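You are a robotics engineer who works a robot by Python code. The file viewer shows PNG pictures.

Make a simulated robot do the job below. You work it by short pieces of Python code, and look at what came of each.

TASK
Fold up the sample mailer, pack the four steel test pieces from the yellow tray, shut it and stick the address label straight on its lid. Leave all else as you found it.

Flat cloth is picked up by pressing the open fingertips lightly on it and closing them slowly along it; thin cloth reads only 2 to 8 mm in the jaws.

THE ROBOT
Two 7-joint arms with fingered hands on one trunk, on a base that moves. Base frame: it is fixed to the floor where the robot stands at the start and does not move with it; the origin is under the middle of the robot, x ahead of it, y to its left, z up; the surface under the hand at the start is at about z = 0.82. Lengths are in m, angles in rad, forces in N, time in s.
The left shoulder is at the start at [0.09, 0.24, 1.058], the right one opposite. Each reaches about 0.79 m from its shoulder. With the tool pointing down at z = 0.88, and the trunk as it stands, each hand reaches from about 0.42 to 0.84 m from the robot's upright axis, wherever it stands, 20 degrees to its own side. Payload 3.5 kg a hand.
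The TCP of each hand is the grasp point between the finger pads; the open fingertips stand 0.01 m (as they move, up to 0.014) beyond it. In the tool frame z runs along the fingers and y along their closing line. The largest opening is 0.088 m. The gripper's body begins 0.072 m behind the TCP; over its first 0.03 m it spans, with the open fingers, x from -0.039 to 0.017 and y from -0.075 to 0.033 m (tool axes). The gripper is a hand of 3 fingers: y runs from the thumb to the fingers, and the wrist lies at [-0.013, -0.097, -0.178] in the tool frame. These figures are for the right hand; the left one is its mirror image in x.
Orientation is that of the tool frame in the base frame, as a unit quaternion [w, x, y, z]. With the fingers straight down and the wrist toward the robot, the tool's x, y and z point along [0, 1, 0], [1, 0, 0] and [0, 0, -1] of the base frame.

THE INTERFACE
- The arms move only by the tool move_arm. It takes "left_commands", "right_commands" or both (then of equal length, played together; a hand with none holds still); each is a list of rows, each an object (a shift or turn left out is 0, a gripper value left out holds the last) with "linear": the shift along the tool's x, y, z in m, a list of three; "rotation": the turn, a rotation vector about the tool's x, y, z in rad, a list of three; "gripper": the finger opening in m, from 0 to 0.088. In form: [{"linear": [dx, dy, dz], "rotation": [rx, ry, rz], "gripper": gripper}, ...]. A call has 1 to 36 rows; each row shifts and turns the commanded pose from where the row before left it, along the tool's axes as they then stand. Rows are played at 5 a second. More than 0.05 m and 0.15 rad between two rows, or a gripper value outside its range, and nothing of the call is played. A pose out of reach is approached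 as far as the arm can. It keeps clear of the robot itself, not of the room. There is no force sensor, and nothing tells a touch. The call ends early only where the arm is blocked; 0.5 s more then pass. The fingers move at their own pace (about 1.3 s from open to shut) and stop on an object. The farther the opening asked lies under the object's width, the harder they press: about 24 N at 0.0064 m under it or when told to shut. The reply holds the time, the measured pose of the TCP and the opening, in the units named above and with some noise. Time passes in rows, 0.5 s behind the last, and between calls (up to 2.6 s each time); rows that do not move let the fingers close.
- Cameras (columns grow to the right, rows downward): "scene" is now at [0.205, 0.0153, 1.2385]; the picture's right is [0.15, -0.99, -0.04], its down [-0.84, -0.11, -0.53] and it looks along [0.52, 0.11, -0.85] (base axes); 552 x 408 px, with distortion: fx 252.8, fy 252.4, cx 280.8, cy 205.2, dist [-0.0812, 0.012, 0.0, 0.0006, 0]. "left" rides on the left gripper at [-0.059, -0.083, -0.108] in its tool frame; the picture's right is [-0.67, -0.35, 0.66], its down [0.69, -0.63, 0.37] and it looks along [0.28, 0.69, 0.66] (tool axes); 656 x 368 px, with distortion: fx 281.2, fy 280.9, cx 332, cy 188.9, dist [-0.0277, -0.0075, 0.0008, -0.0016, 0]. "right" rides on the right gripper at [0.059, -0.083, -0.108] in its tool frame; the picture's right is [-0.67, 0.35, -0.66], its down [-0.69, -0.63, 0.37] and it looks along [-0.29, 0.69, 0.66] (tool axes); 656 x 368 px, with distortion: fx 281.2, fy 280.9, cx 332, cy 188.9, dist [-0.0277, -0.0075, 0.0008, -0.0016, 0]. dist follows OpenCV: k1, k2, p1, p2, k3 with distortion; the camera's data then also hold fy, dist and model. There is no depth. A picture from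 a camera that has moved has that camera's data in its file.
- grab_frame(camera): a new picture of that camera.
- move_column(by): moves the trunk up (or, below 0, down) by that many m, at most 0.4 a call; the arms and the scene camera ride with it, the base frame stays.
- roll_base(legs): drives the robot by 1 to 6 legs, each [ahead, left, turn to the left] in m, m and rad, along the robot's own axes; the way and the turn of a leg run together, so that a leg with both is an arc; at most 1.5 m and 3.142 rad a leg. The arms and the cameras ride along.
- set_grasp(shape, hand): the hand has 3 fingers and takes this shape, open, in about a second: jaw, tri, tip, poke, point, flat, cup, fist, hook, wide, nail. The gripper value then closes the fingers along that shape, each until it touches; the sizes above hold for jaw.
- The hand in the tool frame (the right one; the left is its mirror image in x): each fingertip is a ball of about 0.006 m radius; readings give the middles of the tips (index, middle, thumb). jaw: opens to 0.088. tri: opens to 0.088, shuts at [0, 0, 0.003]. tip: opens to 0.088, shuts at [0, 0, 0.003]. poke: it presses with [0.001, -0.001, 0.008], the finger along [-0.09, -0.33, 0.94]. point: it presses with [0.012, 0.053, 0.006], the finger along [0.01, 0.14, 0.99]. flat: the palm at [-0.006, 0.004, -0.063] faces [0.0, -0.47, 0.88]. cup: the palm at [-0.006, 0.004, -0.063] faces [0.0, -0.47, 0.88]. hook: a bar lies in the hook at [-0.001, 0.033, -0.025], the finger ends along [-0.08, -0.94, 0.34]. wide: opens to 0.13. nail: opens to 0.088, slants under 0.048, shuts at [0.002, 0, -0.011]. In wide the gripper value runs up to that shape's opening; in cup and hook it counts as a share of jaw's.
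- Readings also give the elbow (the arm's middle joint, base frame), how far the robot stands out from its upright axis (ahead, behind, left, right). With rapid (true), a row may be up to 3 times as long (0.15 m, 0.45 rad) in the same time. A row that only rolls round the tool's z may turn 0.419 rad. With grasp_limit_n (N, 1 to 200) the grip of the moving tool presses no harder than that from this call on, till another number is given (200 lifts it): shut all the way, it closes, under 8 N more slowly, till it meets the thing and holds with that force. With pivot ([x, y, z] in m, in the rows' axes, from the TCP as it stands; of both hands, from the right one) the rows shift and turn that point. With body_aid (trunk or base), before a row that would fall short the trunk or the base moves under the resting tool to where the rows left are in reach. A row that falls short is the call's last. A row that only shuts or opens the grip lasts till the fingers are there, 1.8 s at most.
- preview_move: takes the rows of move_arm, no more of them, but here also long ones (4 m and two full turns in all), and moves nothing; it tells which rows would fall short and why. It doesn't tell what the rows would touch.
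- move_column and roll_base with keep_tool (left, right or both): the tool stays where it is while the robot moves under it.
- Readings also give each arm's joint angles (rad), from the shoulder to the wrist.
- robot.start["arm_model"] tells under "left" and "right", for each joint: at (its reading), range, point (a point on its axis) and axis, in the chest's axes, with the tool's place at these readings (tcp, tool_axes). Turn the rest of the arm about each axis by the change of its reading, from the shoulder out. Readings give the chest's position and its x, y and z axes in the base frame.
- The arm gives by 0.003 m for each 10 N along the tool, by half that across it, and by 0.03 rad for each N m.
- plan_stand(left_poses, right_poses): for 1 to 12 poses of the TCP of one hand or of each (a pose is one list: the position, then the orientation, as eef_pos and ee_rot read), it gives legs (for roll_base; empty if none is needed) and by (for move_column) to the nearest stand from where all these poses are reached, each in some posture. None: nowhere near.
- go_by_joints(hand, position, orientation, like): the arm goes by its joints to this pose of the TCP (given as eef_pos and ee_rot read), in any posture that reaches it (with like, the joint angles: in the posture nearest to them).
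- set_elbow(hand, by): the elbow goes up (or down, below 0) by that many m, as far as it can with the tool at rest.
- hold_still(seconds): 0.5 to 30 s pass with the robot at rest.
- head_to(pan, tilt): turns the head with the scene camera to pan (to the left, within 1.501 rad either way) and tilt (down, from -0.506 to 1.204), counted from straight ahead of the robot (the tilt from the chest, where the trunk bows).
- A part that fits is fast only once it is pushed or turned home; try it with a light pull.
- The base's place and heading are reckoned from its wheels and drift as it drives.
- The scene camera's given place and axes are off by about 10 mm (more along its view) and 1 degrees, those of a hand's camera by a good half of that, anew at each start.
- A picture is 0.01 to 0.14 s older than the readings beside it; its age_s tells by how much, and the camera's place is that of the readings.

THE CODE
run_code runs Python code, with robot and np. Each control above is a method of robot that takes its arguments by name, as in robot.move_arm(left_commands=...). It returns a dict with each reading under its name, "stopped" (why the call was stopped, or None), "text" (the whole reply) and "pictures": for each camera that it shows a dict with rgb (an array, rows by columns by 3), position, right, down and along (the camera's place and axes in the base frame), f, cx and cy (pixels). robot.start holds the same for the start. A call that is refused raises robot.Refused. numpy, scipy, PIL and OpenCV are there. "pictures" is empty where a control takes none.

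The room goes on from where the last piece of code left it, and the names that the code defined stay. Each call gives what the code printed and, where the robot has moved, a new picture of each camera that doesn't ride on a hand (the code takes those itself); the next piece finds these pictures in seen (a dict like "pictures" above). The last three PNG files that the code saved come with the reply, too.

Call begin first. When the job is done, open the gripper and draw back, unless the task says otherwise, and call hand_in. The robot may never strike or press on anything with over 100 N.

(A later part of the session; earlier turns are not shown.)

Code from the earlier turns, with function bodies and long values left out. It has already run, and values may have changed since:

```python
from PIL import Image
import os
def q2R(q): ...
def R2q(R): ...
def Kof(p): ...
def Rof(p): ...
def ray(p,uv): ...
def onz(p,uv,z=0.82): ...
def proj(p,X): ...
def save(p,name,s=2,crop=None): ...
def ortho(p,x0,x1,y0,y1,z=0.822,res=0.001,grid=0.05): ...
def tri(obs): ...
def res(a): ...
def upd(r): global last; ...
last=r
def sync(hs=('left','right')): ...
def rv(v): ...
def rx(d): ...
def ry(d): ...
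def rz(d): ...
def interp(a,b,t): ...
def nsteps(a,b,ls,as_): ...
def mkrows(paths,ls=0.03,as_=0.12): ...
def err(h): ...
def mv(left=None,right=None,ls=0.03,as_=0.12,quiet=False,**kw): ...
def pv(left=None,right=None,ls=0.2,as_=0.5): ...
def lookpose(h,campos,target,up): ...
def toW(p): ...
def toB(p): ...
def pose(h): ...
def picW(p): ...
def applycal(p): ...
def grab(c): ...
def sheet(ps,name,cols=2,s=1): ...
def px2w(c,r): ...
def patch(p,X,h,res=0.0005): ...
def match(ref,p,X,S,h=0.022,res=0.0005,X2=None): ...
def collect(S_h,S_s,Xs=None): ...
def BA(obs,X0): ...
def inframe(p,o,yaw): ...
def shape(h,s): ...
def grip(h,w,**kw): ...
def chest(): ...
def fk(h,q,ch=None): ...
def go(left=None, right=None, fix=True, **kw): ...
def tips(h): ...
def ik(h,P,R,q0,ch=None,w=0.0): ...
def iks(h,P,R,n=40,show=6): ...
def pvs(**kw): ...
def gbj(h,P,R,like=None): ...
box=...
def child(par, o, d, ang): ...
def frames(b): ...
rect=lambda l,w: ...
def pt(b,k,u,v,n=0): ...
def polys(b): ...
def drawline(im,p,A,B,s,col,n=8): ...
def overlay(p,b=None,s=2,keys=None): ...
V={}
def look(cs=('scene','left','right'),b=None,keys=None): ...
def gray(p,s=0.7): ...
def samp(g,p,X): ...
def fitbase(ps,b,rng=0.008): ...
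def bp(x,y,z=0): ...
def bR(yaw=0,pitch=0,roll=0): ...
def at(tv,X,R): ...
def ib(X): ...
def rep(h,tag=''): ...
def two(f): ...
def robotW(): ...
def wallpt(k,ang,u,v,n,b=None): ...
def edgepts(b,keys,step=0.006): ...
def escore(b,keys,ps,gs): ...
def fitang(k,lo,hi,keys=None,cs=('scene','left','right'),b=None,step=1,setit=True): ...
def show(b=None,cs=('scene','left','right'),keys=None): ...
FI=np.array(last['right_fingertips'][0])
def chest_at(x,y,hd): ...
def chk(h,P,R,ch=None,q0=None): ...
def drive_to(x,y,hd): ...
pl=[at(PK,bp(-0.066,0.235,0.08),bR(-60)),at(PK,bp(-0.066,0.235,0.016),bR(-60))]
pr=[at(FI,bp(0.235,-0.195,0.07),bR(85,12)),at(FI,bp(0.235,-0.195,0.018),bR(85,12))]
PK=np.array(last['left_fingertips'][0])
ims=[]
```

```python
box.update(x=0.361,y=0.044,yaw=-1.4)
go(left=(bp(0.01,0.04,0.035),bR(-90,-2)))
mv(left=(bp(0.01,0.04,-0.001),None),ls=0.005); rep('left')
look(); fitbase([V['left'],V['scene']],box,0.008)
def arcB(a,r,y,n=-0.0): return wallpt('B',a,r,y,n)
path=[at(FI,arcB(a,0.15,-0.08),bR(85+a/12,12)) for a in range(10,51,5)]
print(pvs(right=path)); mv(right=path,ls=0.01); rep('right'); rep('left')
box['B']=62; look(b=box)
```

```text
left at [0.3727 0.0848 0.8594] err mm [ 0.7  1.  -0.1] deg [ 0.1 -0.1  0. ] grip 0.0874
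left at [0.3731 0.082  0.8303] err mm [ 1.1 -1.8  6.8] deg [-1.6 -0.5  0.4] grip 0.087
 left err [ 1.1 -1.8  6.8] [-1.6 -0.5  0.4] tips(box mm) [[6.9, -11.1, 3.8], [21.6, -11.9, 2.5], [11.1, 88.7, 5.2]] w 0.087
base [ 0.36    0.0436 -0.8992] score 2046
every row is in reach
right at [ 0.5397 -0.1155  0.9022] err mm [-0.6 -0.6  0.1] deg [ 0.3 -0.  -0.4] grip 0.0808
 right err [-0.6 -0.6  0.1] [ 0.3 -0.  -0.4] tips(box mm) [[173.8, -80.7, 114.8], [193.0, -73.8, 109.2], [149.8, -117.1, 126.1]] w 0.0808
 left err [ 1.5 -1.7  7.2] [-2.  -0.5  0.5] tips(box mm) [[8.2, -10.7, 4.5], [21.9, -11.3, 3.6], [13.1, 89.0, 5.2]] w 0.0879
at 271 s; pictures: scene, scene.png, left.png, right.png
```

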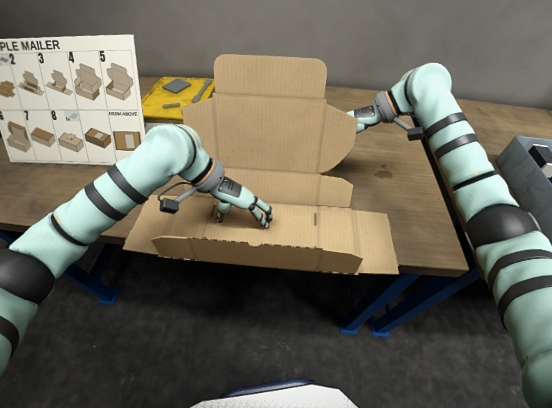

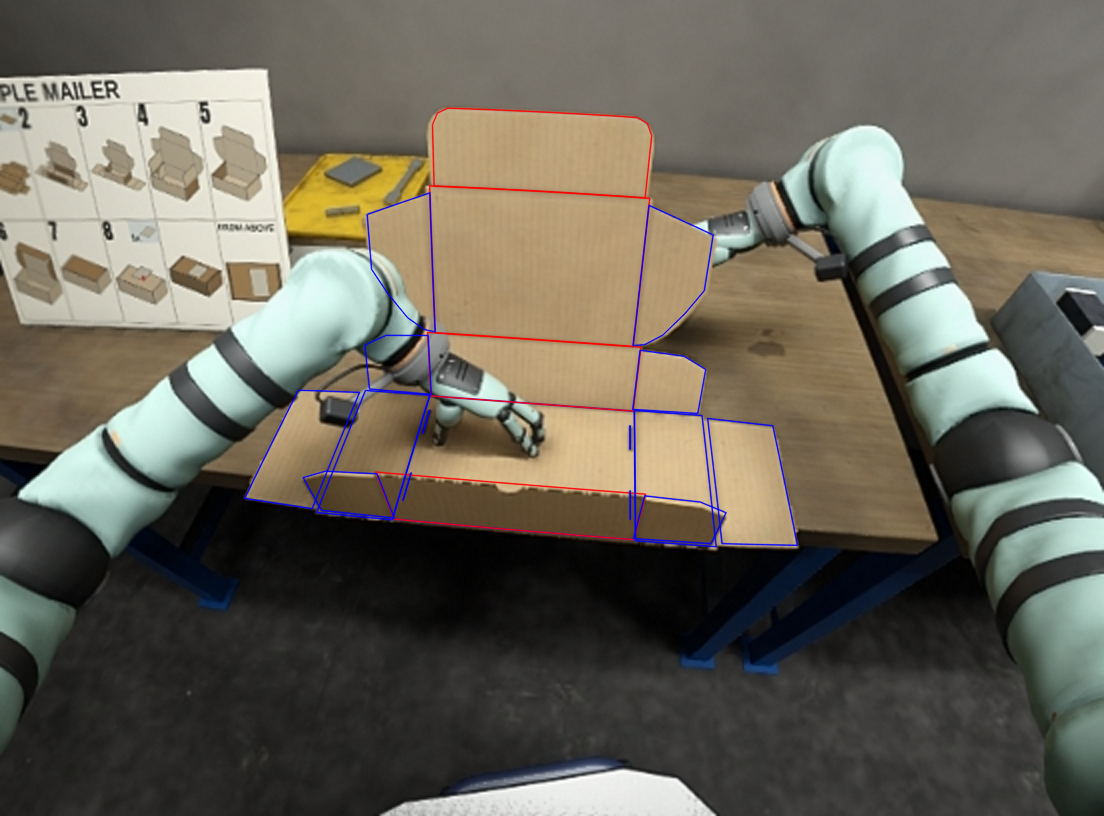

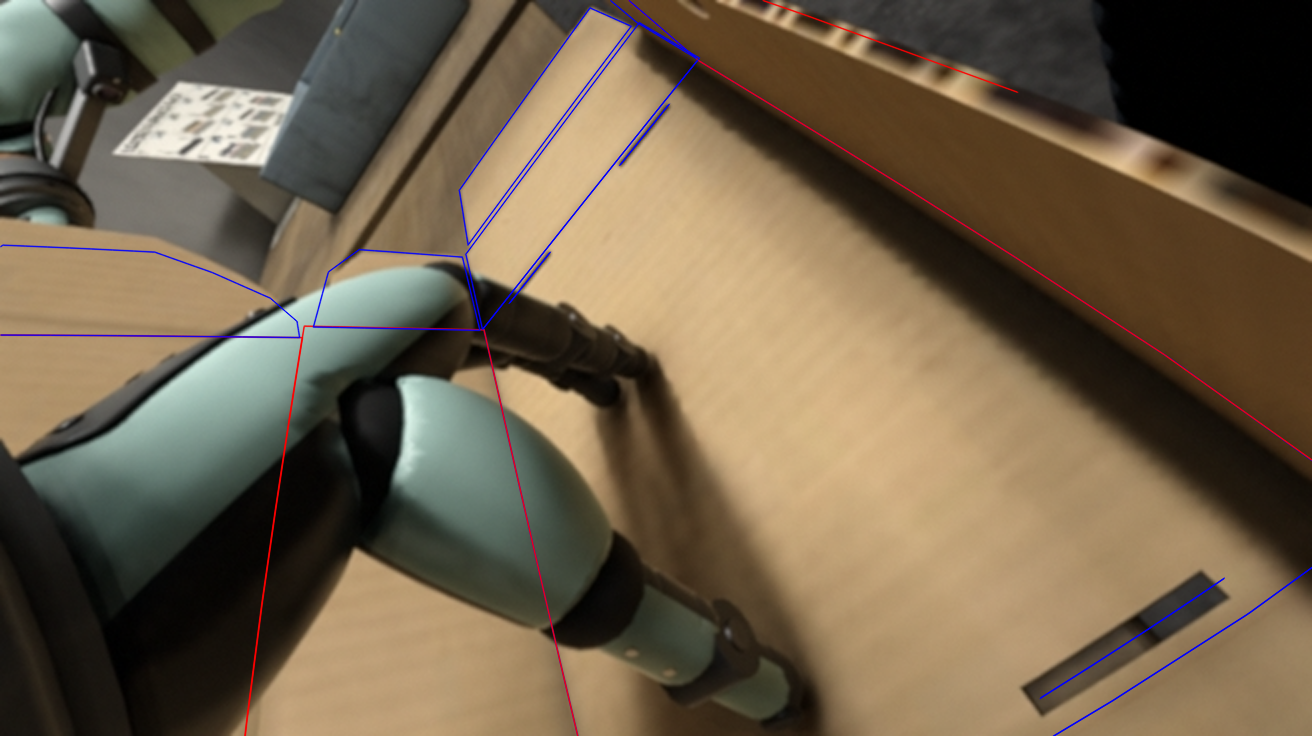

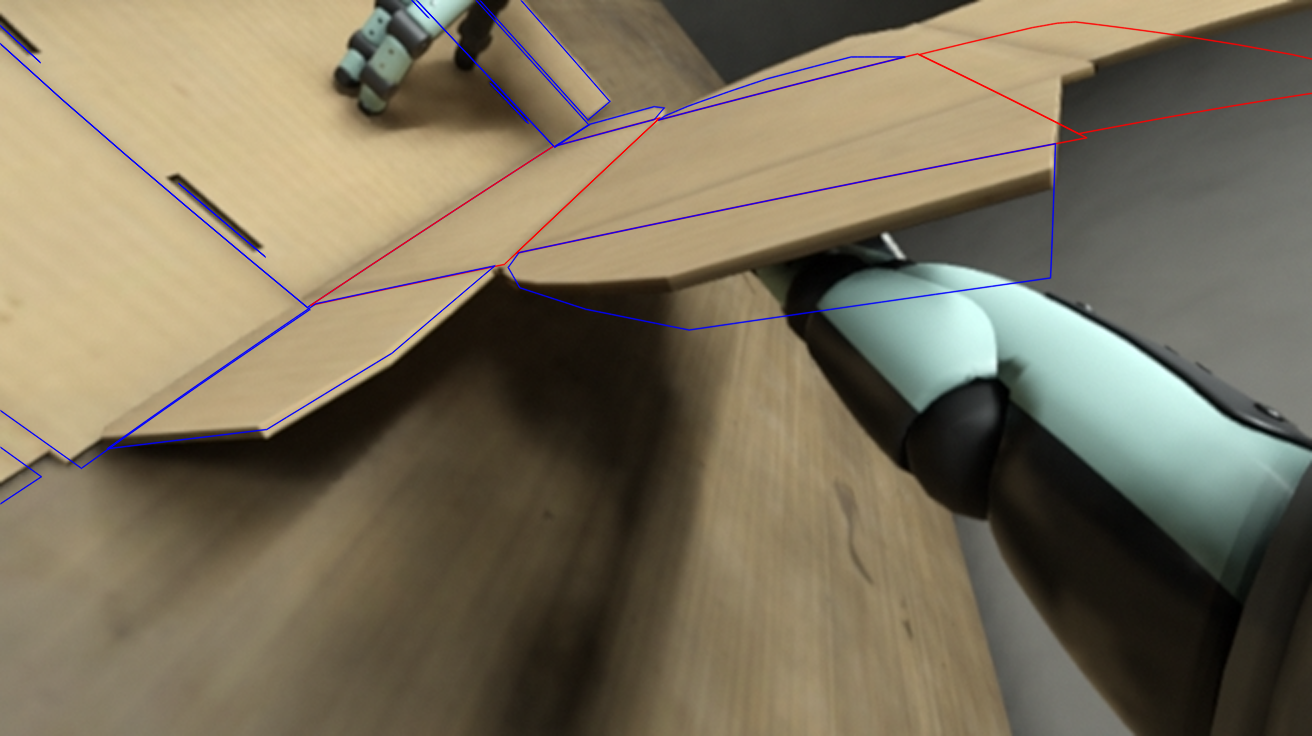

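```python
path=[at(FI,arcB(a,0.15-(a-50)*0.001,-0.08),bR(85+a/12,12)) for a in range(55,76,5)]
mv(right=path,ls=0.01); rep('right'); rep('left')
look(); fitang('B',70,110,['B','BL','BR']); fitang('L',-10,30,['L','T']); show(box,('scene',)); os.replace('scene.png','a.png')
path=[at(FI,arcB(a,0.125,-0.08),bR(90,12)) for a in range(65,24,-10)]
mv(right=path,ls=0.015)
look(); box['L']=0; fitang('B',30,90,['B','BL','BR','L','T']); fitang('L',-10,30,['L','T']); show(box,('scene','right'))
```

```text
right at [ 0.478  -0.1123  0.9082] err mm [-1.   1.3  0.3] deg [ 0.   0.2 -0.4] grip 0.0808
 right err [-1.   1.3  0.3] [ 0.   0.2 -0.4] tips(box mm) [[109.5, -78.7, 120.4], [128.5, -71.1, 114.8], [85.7, -117.4, 133.0]] w 0.0808
 left err [ 1.4 -0.9 10.2] [-2.  -0.5  0.5] tips(box mm) [[8.1, -9.8, 7.5], [21.7, -10.4, 6.6], [13.0, 89.9, 8.2]] w 0.0879
B [(88.0, 1198), (98.0, 905), (107.0, 797)] median 818
L [(6.0, 688), (26.0, 475), (-9.0, 381)] median 377
right at [ 0.5572 -0.1134  0.8403] err mm [-1.2  1.7  0.3] deg [0.3 0.1 0.1] grip 0.0808
B [(46.0, 2166), (30.0, 1342), (34.0, 1323)] median 1193
L [(0.0, 989), (4.0, 791), (9.0, 720)] median 501
at 276 s; pictures: scene, left.png, scene.png, right.png
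```

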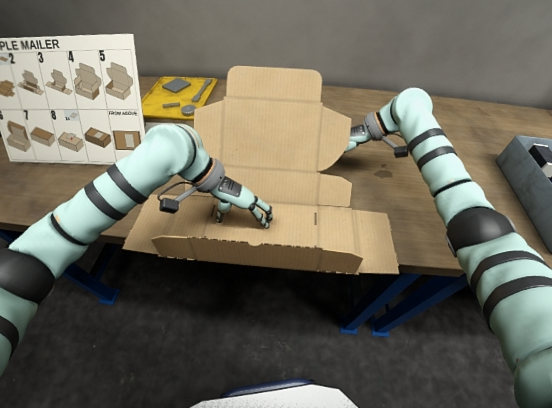

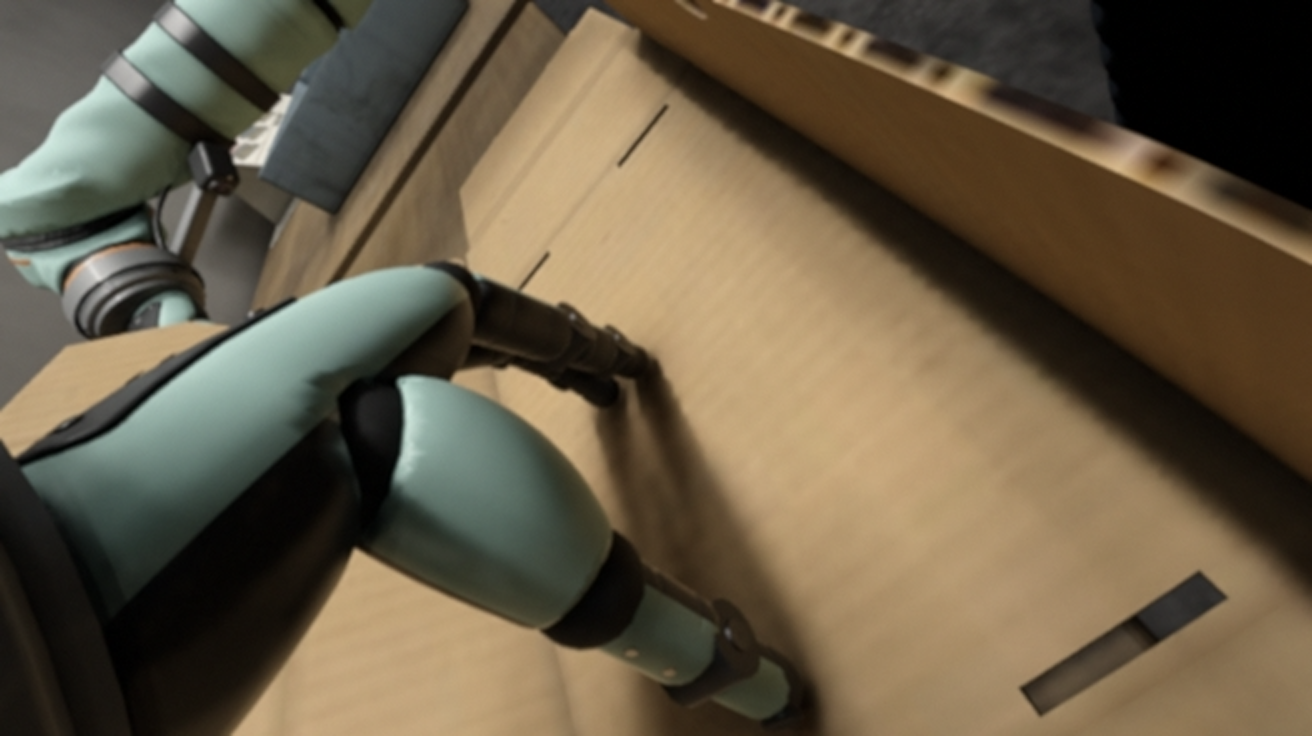

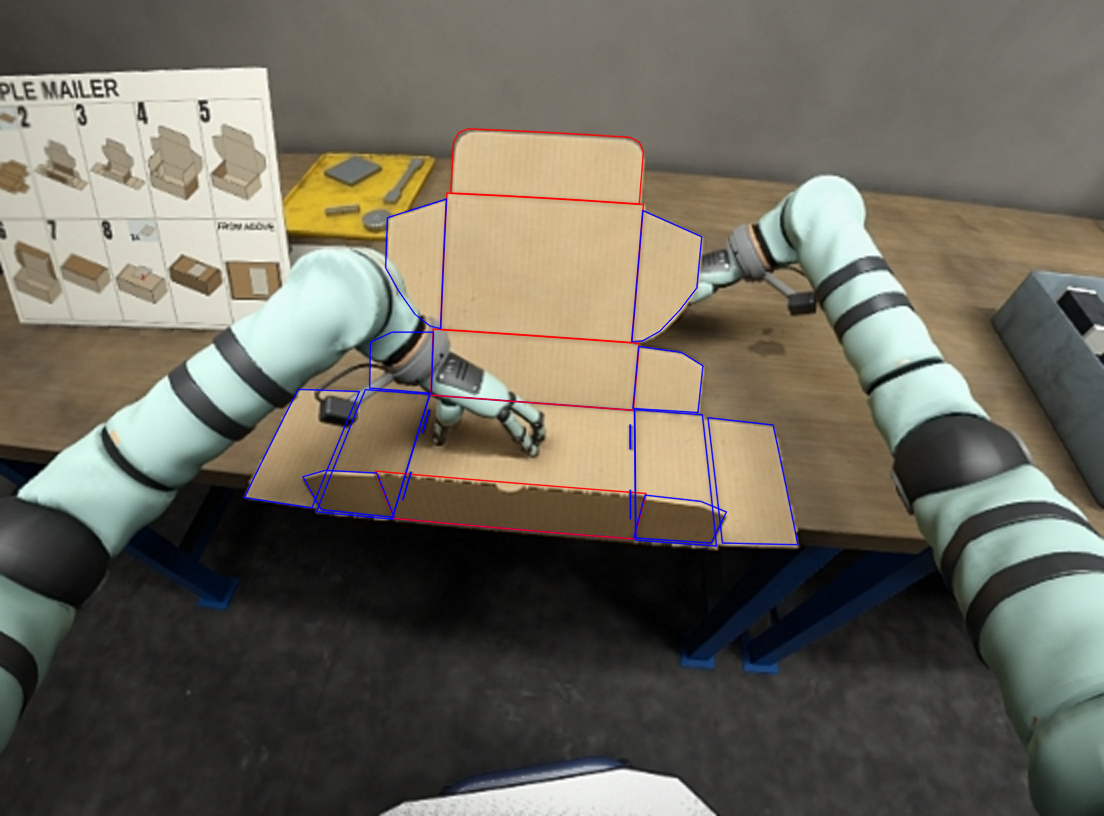

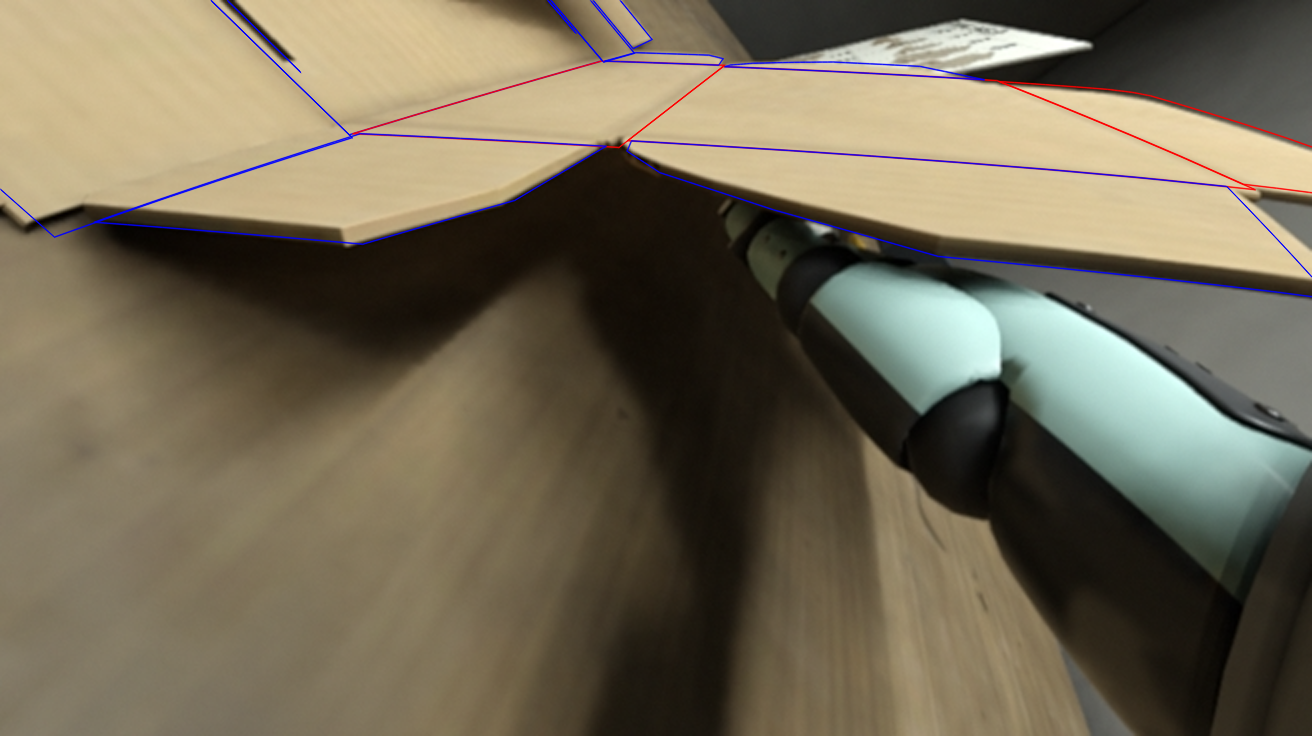

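```python
mv(left=(bp(0.01,0.04,0.02),None),ls=0.005,quiet=True)
RH=bR(-65,-1,20)
print(pvs(left=(bp(-0.003,0.055,0.014),RH)))
go(left=(bp(-0.003,0.055,0.016),RH))
mv(left=(bp(-0.003,0.055,-0.003),None),ls=0.004); rep('left')
FT=np.array(last['right_fingertips'][2])
Rb=bR(105,13)
path=[at(FT,arcB(30,0.075,-0.095,-0.0),Rb),at(FT,arcB(46,0.063,-0.095,-0.012),Rb)]
print(pvs(right=path+[at(FT,arcB(125,0.063,-0.095,-0.008),Rb)])); mv(right=path,ls=0.012); rep('right')
look(); fitbase([V['left'],V['scene'],V['right']],box,0.004); show(box)
```

```text
every row is in reach
left at [0.3563 0.0995 0.8413] err mm [-1.5  0.9  0.8] deg [-0.1 -0.1 -0. ] grip 0.0878
left at [0.3549 0.0996 0.8287] err mm [-3.   0.9  7.2] deg [-1.5 -1.  -0.2] grip 0.0864
 left err [-3.   0.9  7.2] [-1.5 -1.  -0.2] tips(box mm) [[13.1, 9.7, 1.0], [25.3, 14.9, 5.8], [-26.8, 102.8, 2.9]] w 0.0864
every row is in reach
right at [ 0.5286 -0.0794  0.8109] err mm [-2.   0.9 -0. ] deg [ 0.1 -0.2 -0.6] grip 0.0808
 right err [-2.   0.9 -0. ] [ 0.1 -0.2 -0.6] tips(box mm) [[142.1, -50.3, 24.4], [158.7, -38.8, 18.9], [128.0, -93.8, 36.2]] w 0.0808
base [0.3584 0.0435 0.1017] score 1069
at 283 s; pictures: scene, scene.png, left.png, right.png
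```

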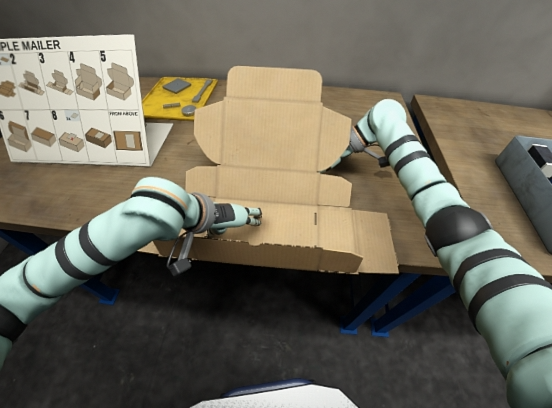

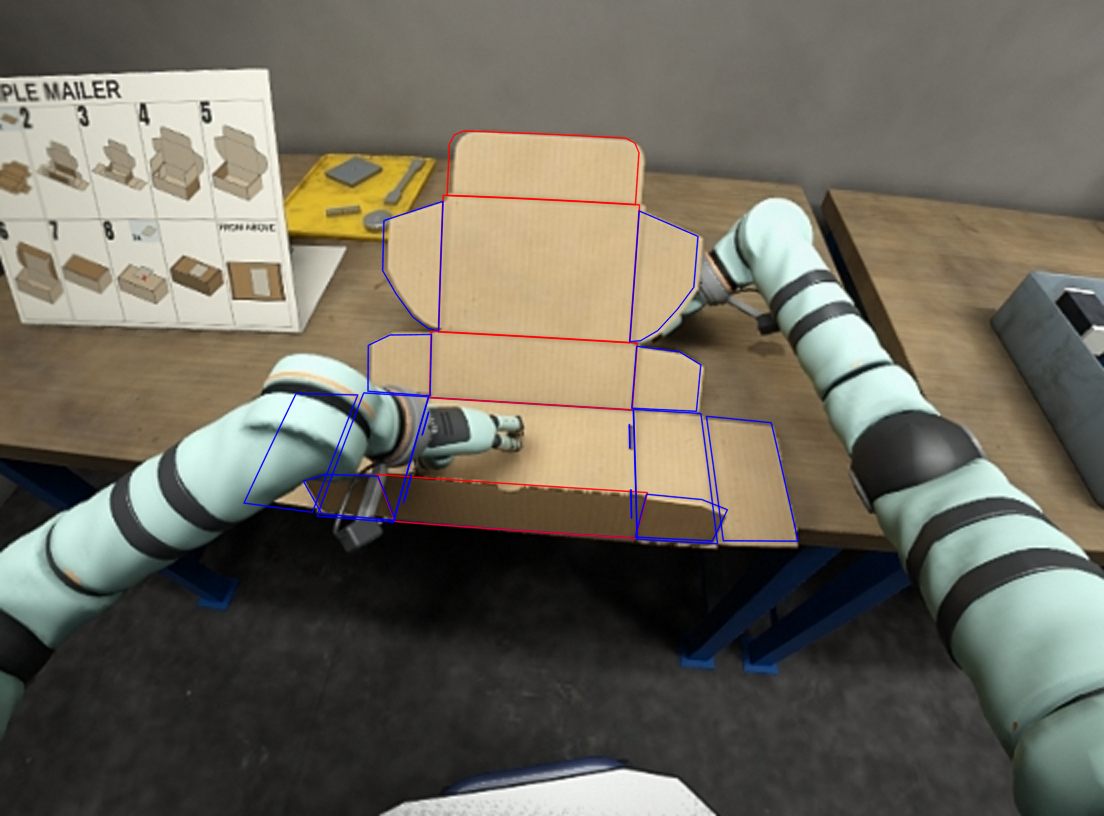

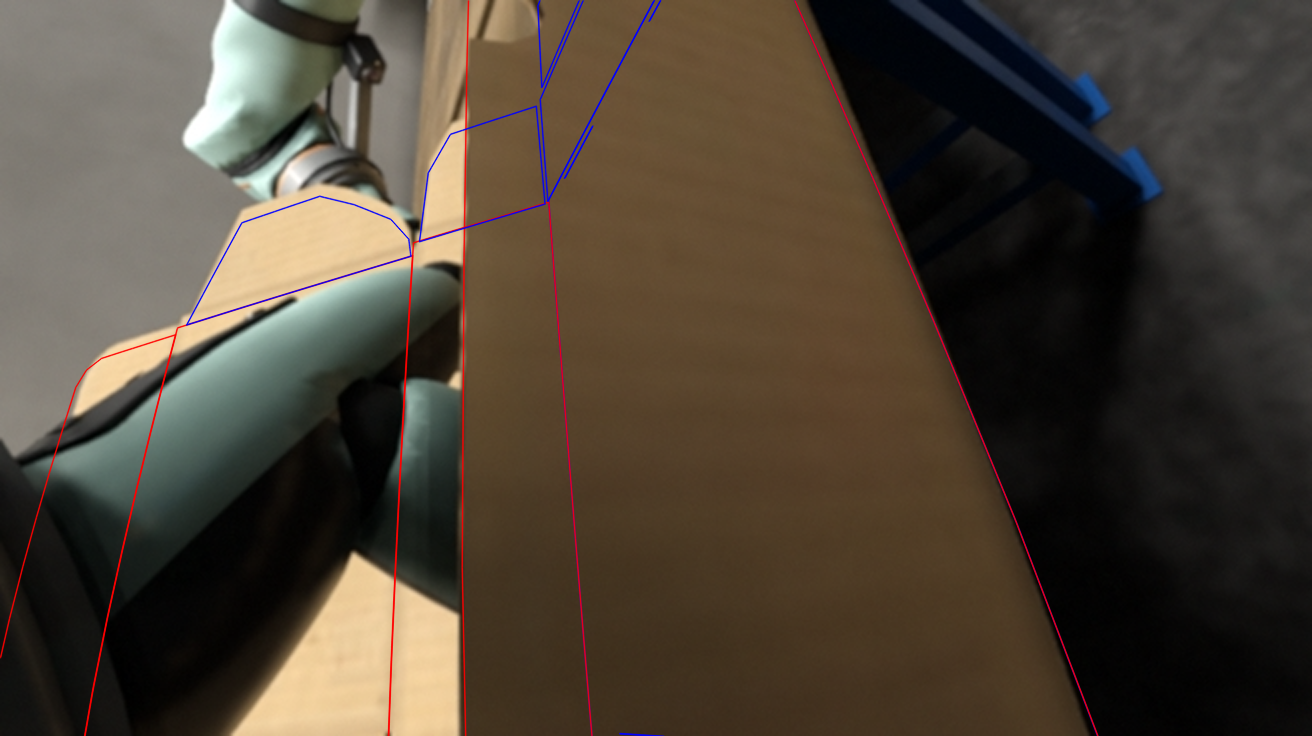

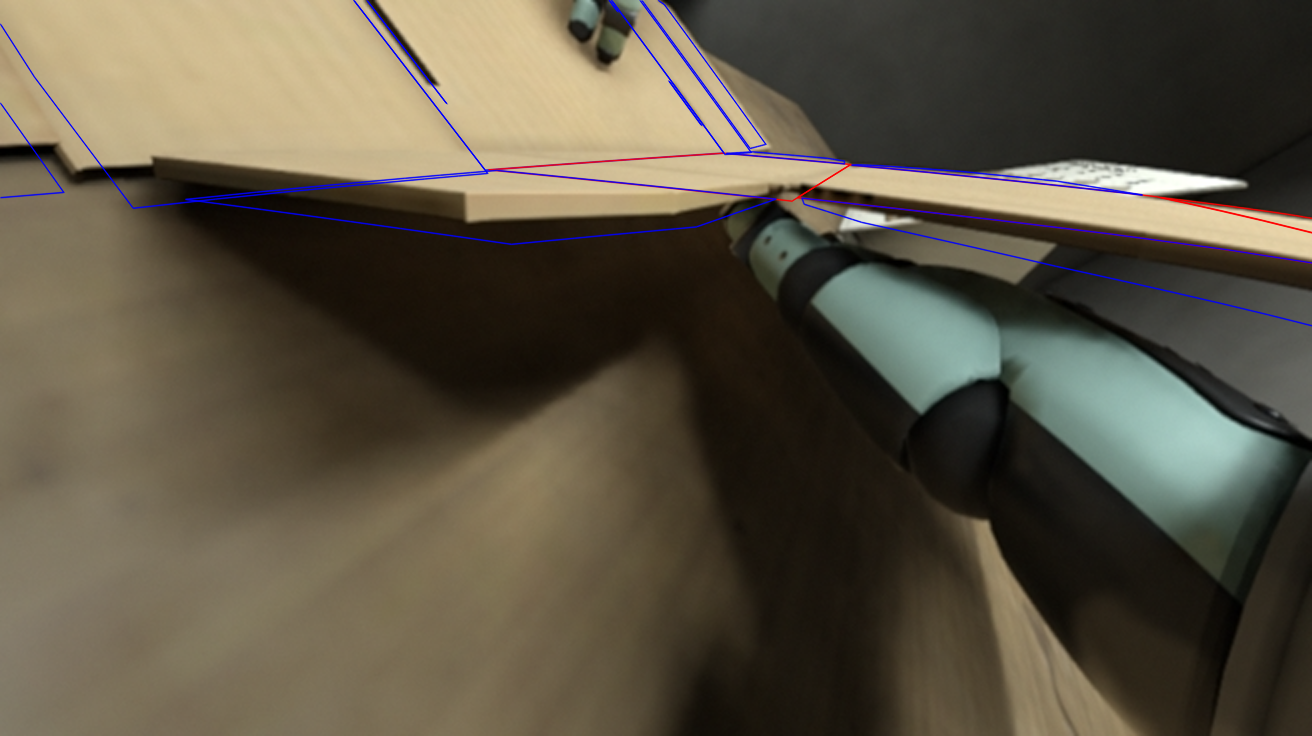

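```python
box.update(x=0.3585,y=0.0435,yaw=-1.3)
def fitm(free,keys,cs=('scene','left','right'),b=None,span=None,it=2):
    # coordinate search on the edge score
    b=b or box; ps=[V[c] for c in cs]; gs=[gray(p,0.8) for p in ps]
    for _ in range(it):
        for k in free:
            st={'x':0.0007,'y':0.0007,'z':0.0007,'yaw':0.25,'pitch':0.4,'roll':0.4}.get(k,0.7); n=(span or {}).get(k,6)
            A=b[k]+st*np.arange(-n,n+1); sc=[escore(dict(b,**{k:a}),keys,ps,gs) for a in A]; b[k]=float(A[np.argmax(sc)])
    print({k:round(b[k],4) for k in free},int(max(sc)))
mv(right=[at(FT,arcB(a,0.063,-0.095,-0.009),Rb) for a in range(50,101,5)],ls=0.006); rep('right'); rep('left')
look(); fitang('B',85,115,['B','BL','BR','L','T','DL','DR']); fitm(['x','y','yaw','B'],['F','FR','FL','SR','IR','B','BR','L','T','DL','DR']); show(box)
```

```text
right at [ 0.4731 -0.0801  0.8386] err mm [-0.9 -0.1  1. ] deg [ 0.1  0.1 -0.4] grip 0.0808
 right err [-0.9 -0.1  1. ] [ 0.1  0.1 -0.4] tips(box mm) [[88.3, -51.3, 52.2], [104.9, -39.6, 46.6], [75.9, -93.4, 63.2]] w 0.0808
 left err [-1.6  0.2  9.1] [-1.2 -0.9  0. ] tips(box mm) [[13.9, 10.3, 2.6], [26.4, 14.1, 7.0], [-24.0, 101.2, 4.9]] w 0.079
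B [(101.0, 2019), (112.0, 1114)] median 1142
{'x': 0.3571, 'y': 0.0435, 'yaw': -1.3, 'B': 100.3} 3263
at 287 s; pictures: scene, scene.png, left.png, right.png
```

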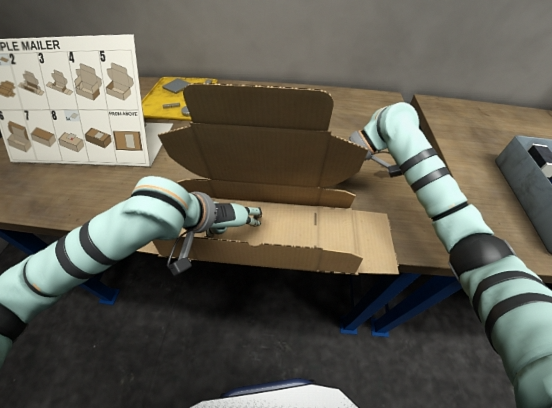

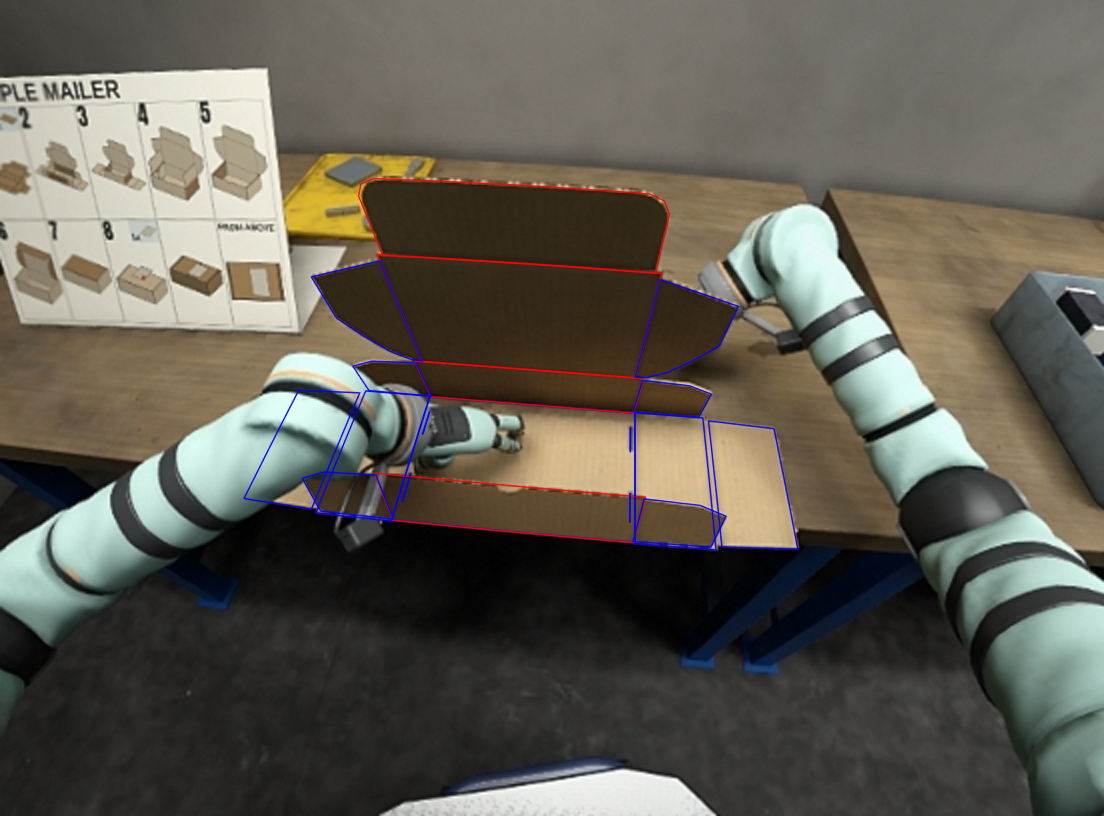

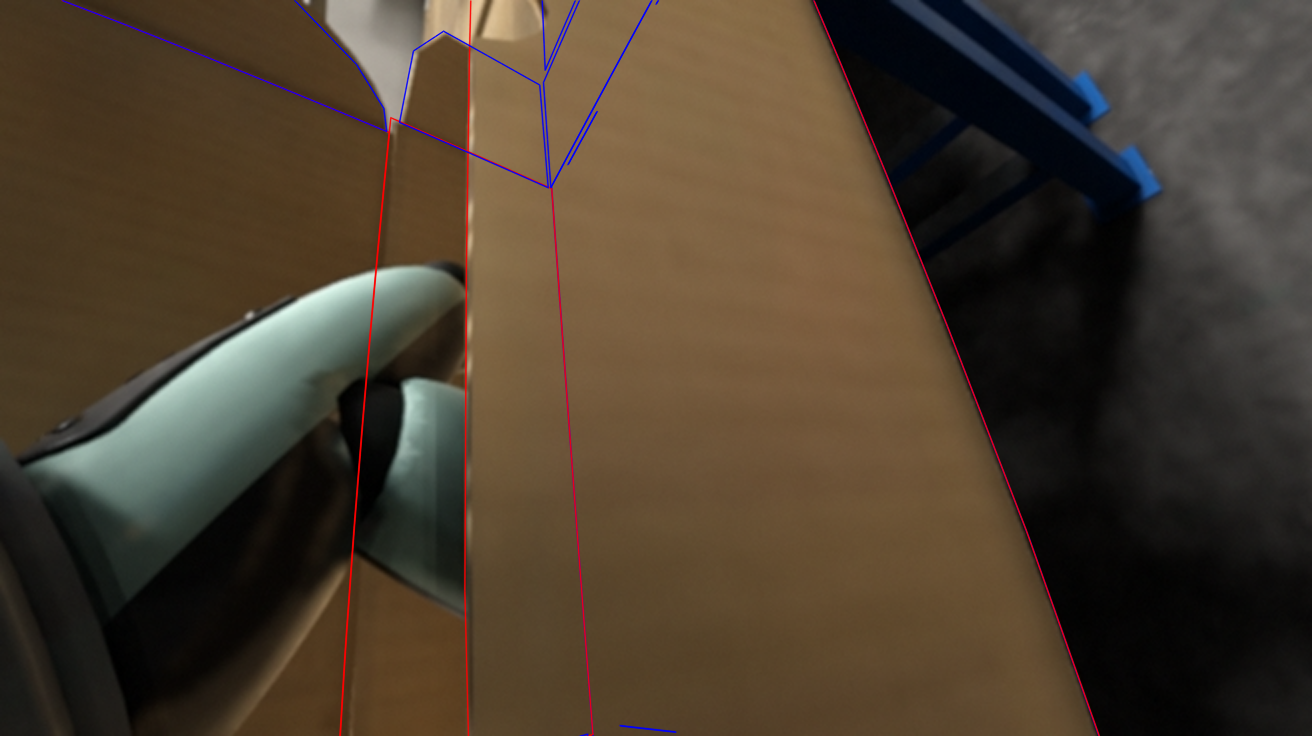

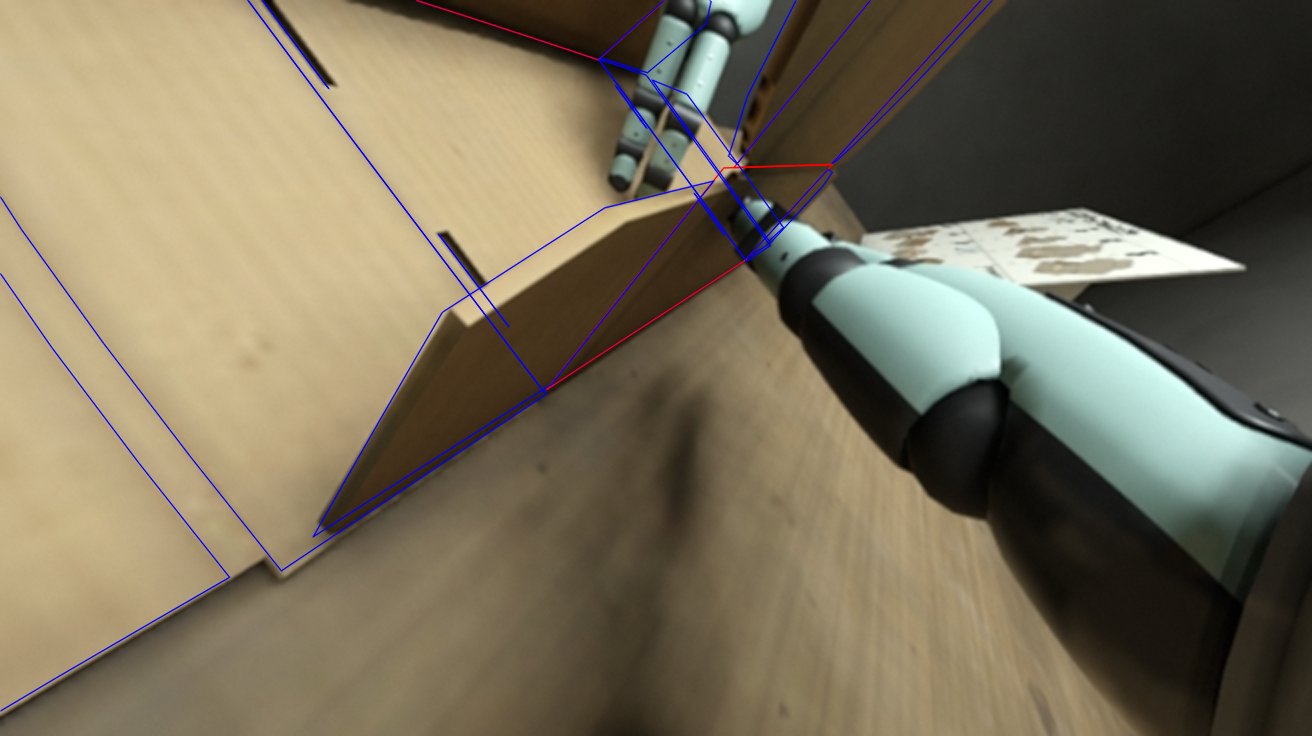

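```python
mv(right=[at(FT,arcB(a,0.063,-0.095,-0.009),Rb) for a in (105,110,115,119,123)],ls=0.006); rep('right'); rep('left')
look(); fitang('B',105,135,['B','BL','BR']); fitang('L',-20,20,['L','T']); show(box,('scene',)); os.replace('scene.png','a.png')
mv(right=[at(FT,arcB(a,0.063,-0.095,-0.009),Rb) for a in (115,105,95,85,75,68)],ls=0.008)
box['L']=0; look(); fitang('B',70,105,['B','BL','BR','L','T','DL','DR']); fitm(['x','y','yaw','B','L'],['F','FR','FL','SR','IR','B','BR','L','T','DL','DR']); show(box,('scene','right'))
```

```text
right at [ 0.4446 -0.0791  0.8336] err mm [-3.3  0.4  1.9] deg [ 0.2  0.1 -0.4] grip 0.0808
 right err [-3.3  0.4  1.9] [ 0.2  0.1 -0.4] tips(box mm) [[61.3, -51.0, 47.4], [77.5, -39.7, 41.8], [56.9, -89.3, 58.6]] w 0.0808
 left err [-0.7  1.8  8.9] [-0.7 -0.7  0.1] tips(box mm) [[15.9, 8.2, 3.1], [28.7, 15.8, 6.4], [-22.8, 99.4, 6.5]] w 0.0781
B [(119.0, 894), (135.0, 720)] median 756
L [(-3.0, 520), (10.0, 512), (17.0, 471)] median 308
right at [ 0.5052 -0.0792  0.8295] err mm [-1.3  1.6  0.5] deg [ 0.  -0.3 -0. ] grip 0.0808
B [(86.0, 1747), (70.0, 1075), (100.0, 1015)] median 1075
{'x': 0.3564, 'y': 0.0421, 'yaw': -1.3, 'B': 86.0, 'L': -1.4} 2950
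at 298 s; pictures: scene, left.png, scene.png, right.png
```

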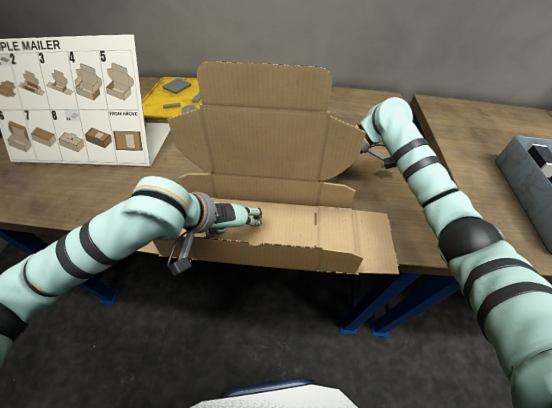

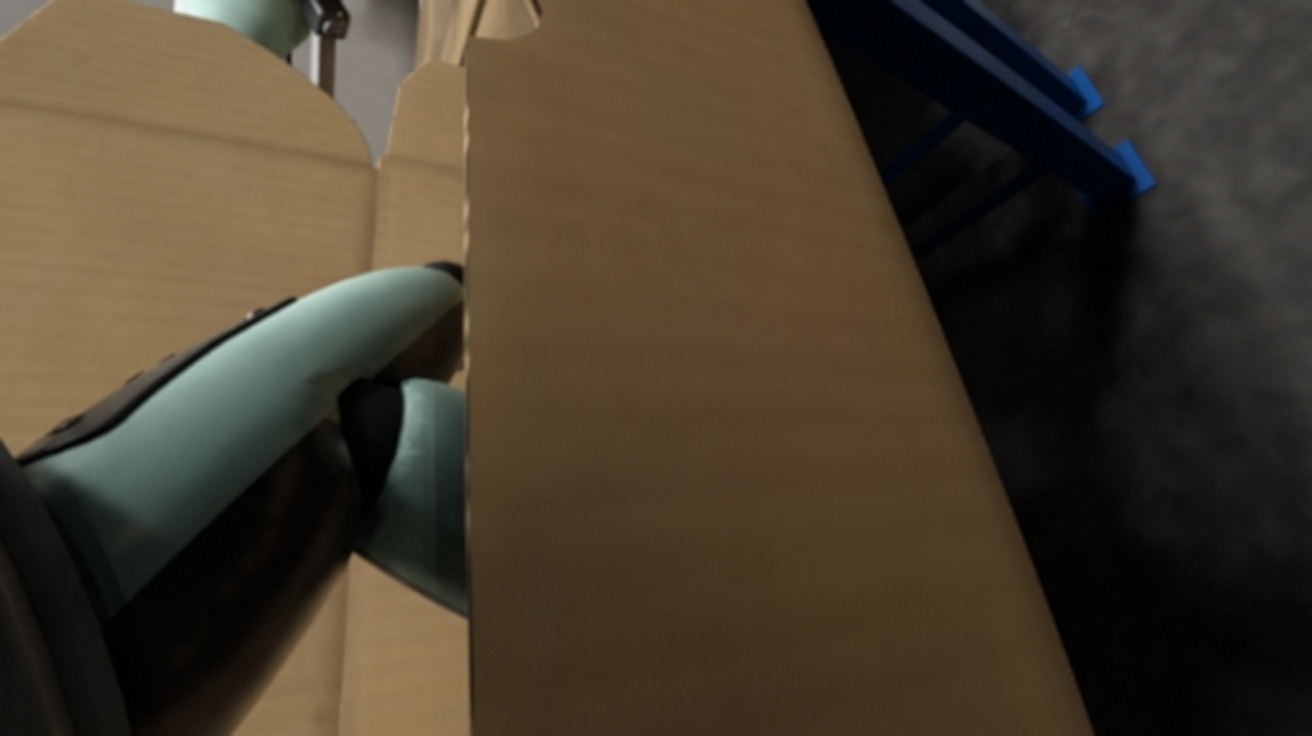

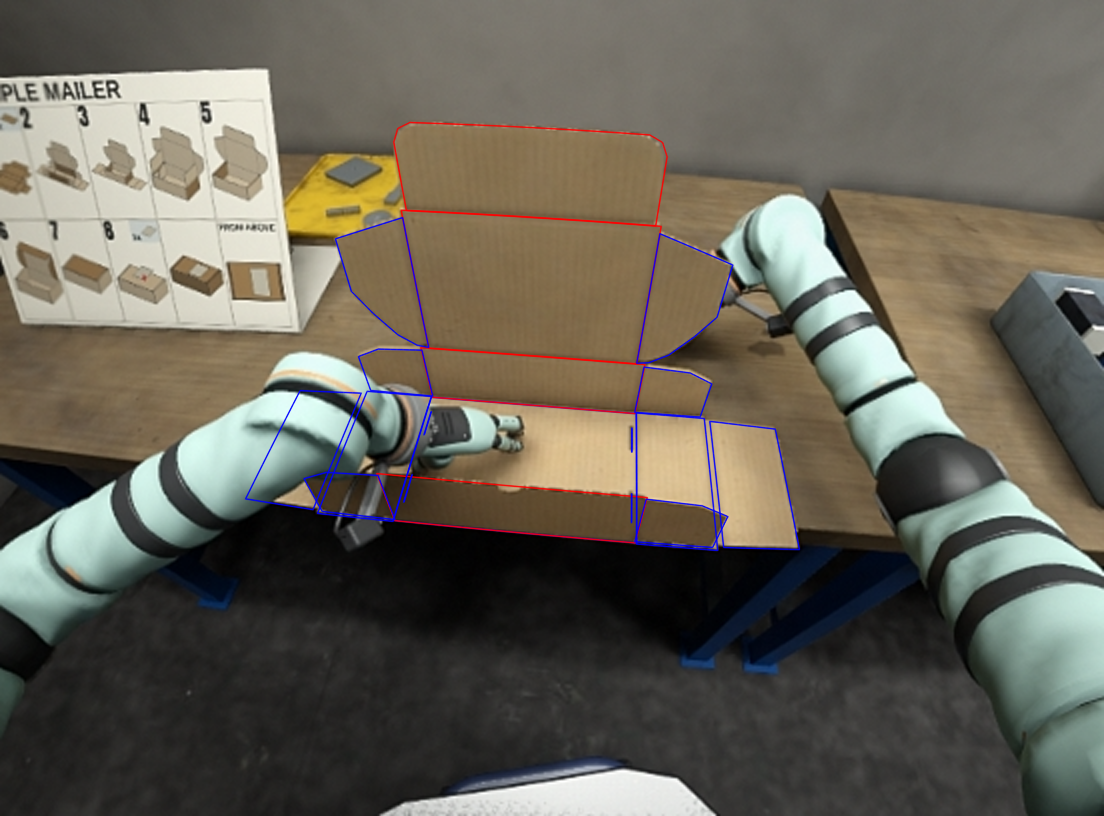

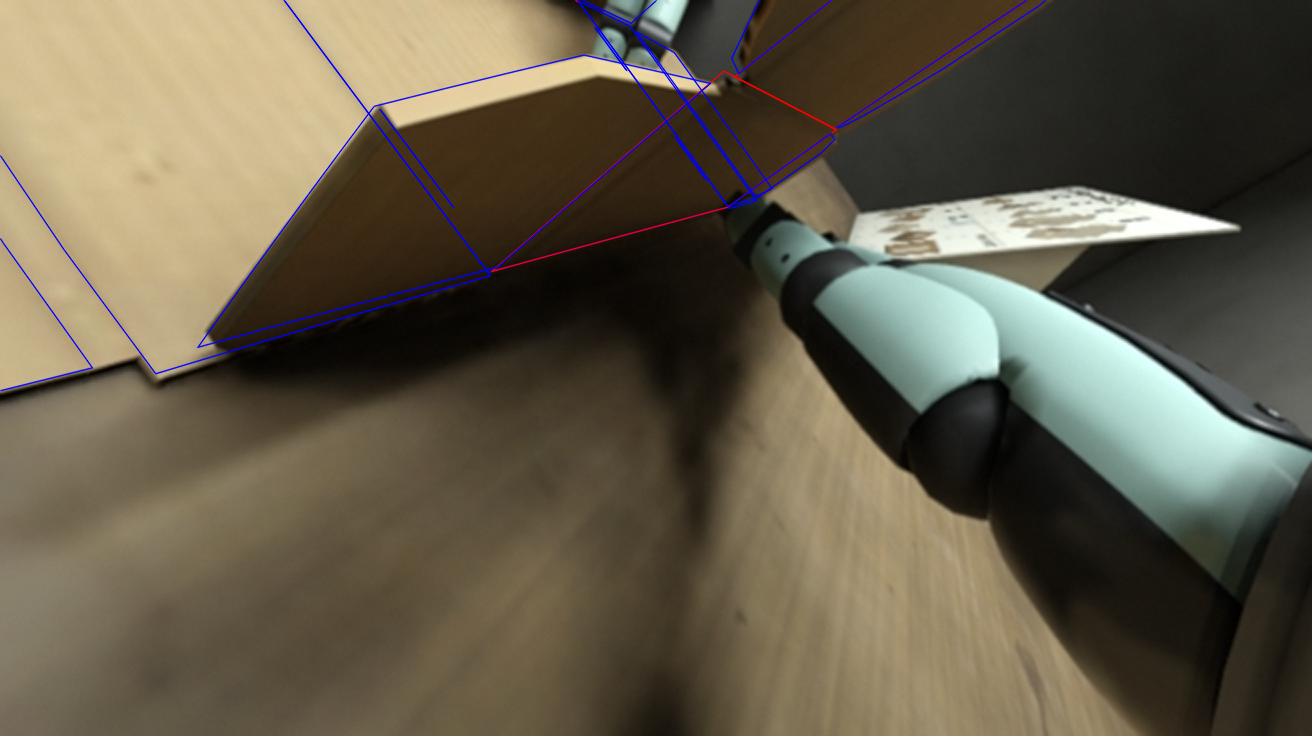

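```python
def push_pose(h,k,ang,u,v,R,ref=0,gap=0.0075,tv=None,umax=0.08,b=None,sign=1):
    # fingertip ref goes to (u,v) on panel k; shifted along the normal so that the nearest tip just touches the outer face
    b=dict(b or box); b[k]=ang; Rk,t=frames(b)[k]; tv=np.array(last[h+'_fingertips']) if tv is None else tv
    P=t+Rk@np.array([u,v,0])-R@tv[ref]
    L=(P+tv@R.T-t)@Rk; ok=(L[:,0]<umax)&(L[:,0]>-0.005)
    d=(sign*L[ok,2]).max()+gap
    return (P-sign*d*Rk[:,2],R)
FTS=np.array([[0.010,0.0815,-0.0201],[-0.0091,0.0875,-0.0131],[0.0332,0.0479,-0.0391]]); print(last['right_fingertips'])
Re=bR(95,8)
path=[at(FTS[0],bp(0.125,-0.17,0.04),Re)]+[push_pose('right','BR',a,0.058 if a<60 else 0.062,0.035,Re,tv=FTS) for a in list(range(0,121,10))+[128]]
print(pvs(right=path))
mv(right=path[:10],ls=0.012); box['BR']=80; look(('right',),b=box); os.replace('right.png','a.png')
mv(right=path[10:],ls=0.008); rep('right'); rep('left')
look(); fitang('BR',100,150); show(box,('right',)); os.replace('right.png','b.png')
mv(right=[push_pose('right','BR',a,0.062,0.035,Re,tv=FTS) for a in (110,90,70,55)],ls=0.012)
look(); fitang('BR',60,120); show(box,('scene',))
Image.open('a.png').save('a.png'); Image.open('b.png').save('b.png'); Image.open('scene.png').save('scene.png')
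```

```text
[[0.01, 0.0815, -0.0201], [-0.0086, 0.0867, -0.0132], [0.0341, 0.0471, -0.0401]]
every row is in reach
right at [ 0.3881 -0.1721  0.831 ] err mm [-1.4  2.1 -0.6] deg [ 0.3 -0.2 -0.4] grip 0.0
right at [ 0.3829 -0.1318  0.8312] err mm [-1.7  1.2 -0.8] deg [ 0.3 -0.2 -0.3] grip 0.0
 right err [-1.7  1.2 -0.8] [ 0.3 -0.2 -0.3] tips(box mm) [[13.6, -97.2, 39.6], [32.4, -88.8, 32.0], [-7.1, -135.4, 53.1]] w 0.0
 left err [-1.   0.4  7.8] [-0.6 -0.7  0.1] tips(box mm) [[16.6, 8.8, 2.2], [29.1, 15.8, 5.2], [-22.4, 99.3, 5.4]] w 0.0781
BR [(128.0, 373), (141.0, 316), (100.0, 291)] median 271
right at [ 0.3989 -0.1904  0.831 ] err mm [-2.5  2.5  0.3] deg [ 0.3 -0.2 -0.3] grip 0.0
BR [(90.0, 300), (99.0, 289), (82.0, 275)] median 230
at 315 s; pictures: scene, a.png, b.png, scene.png
```

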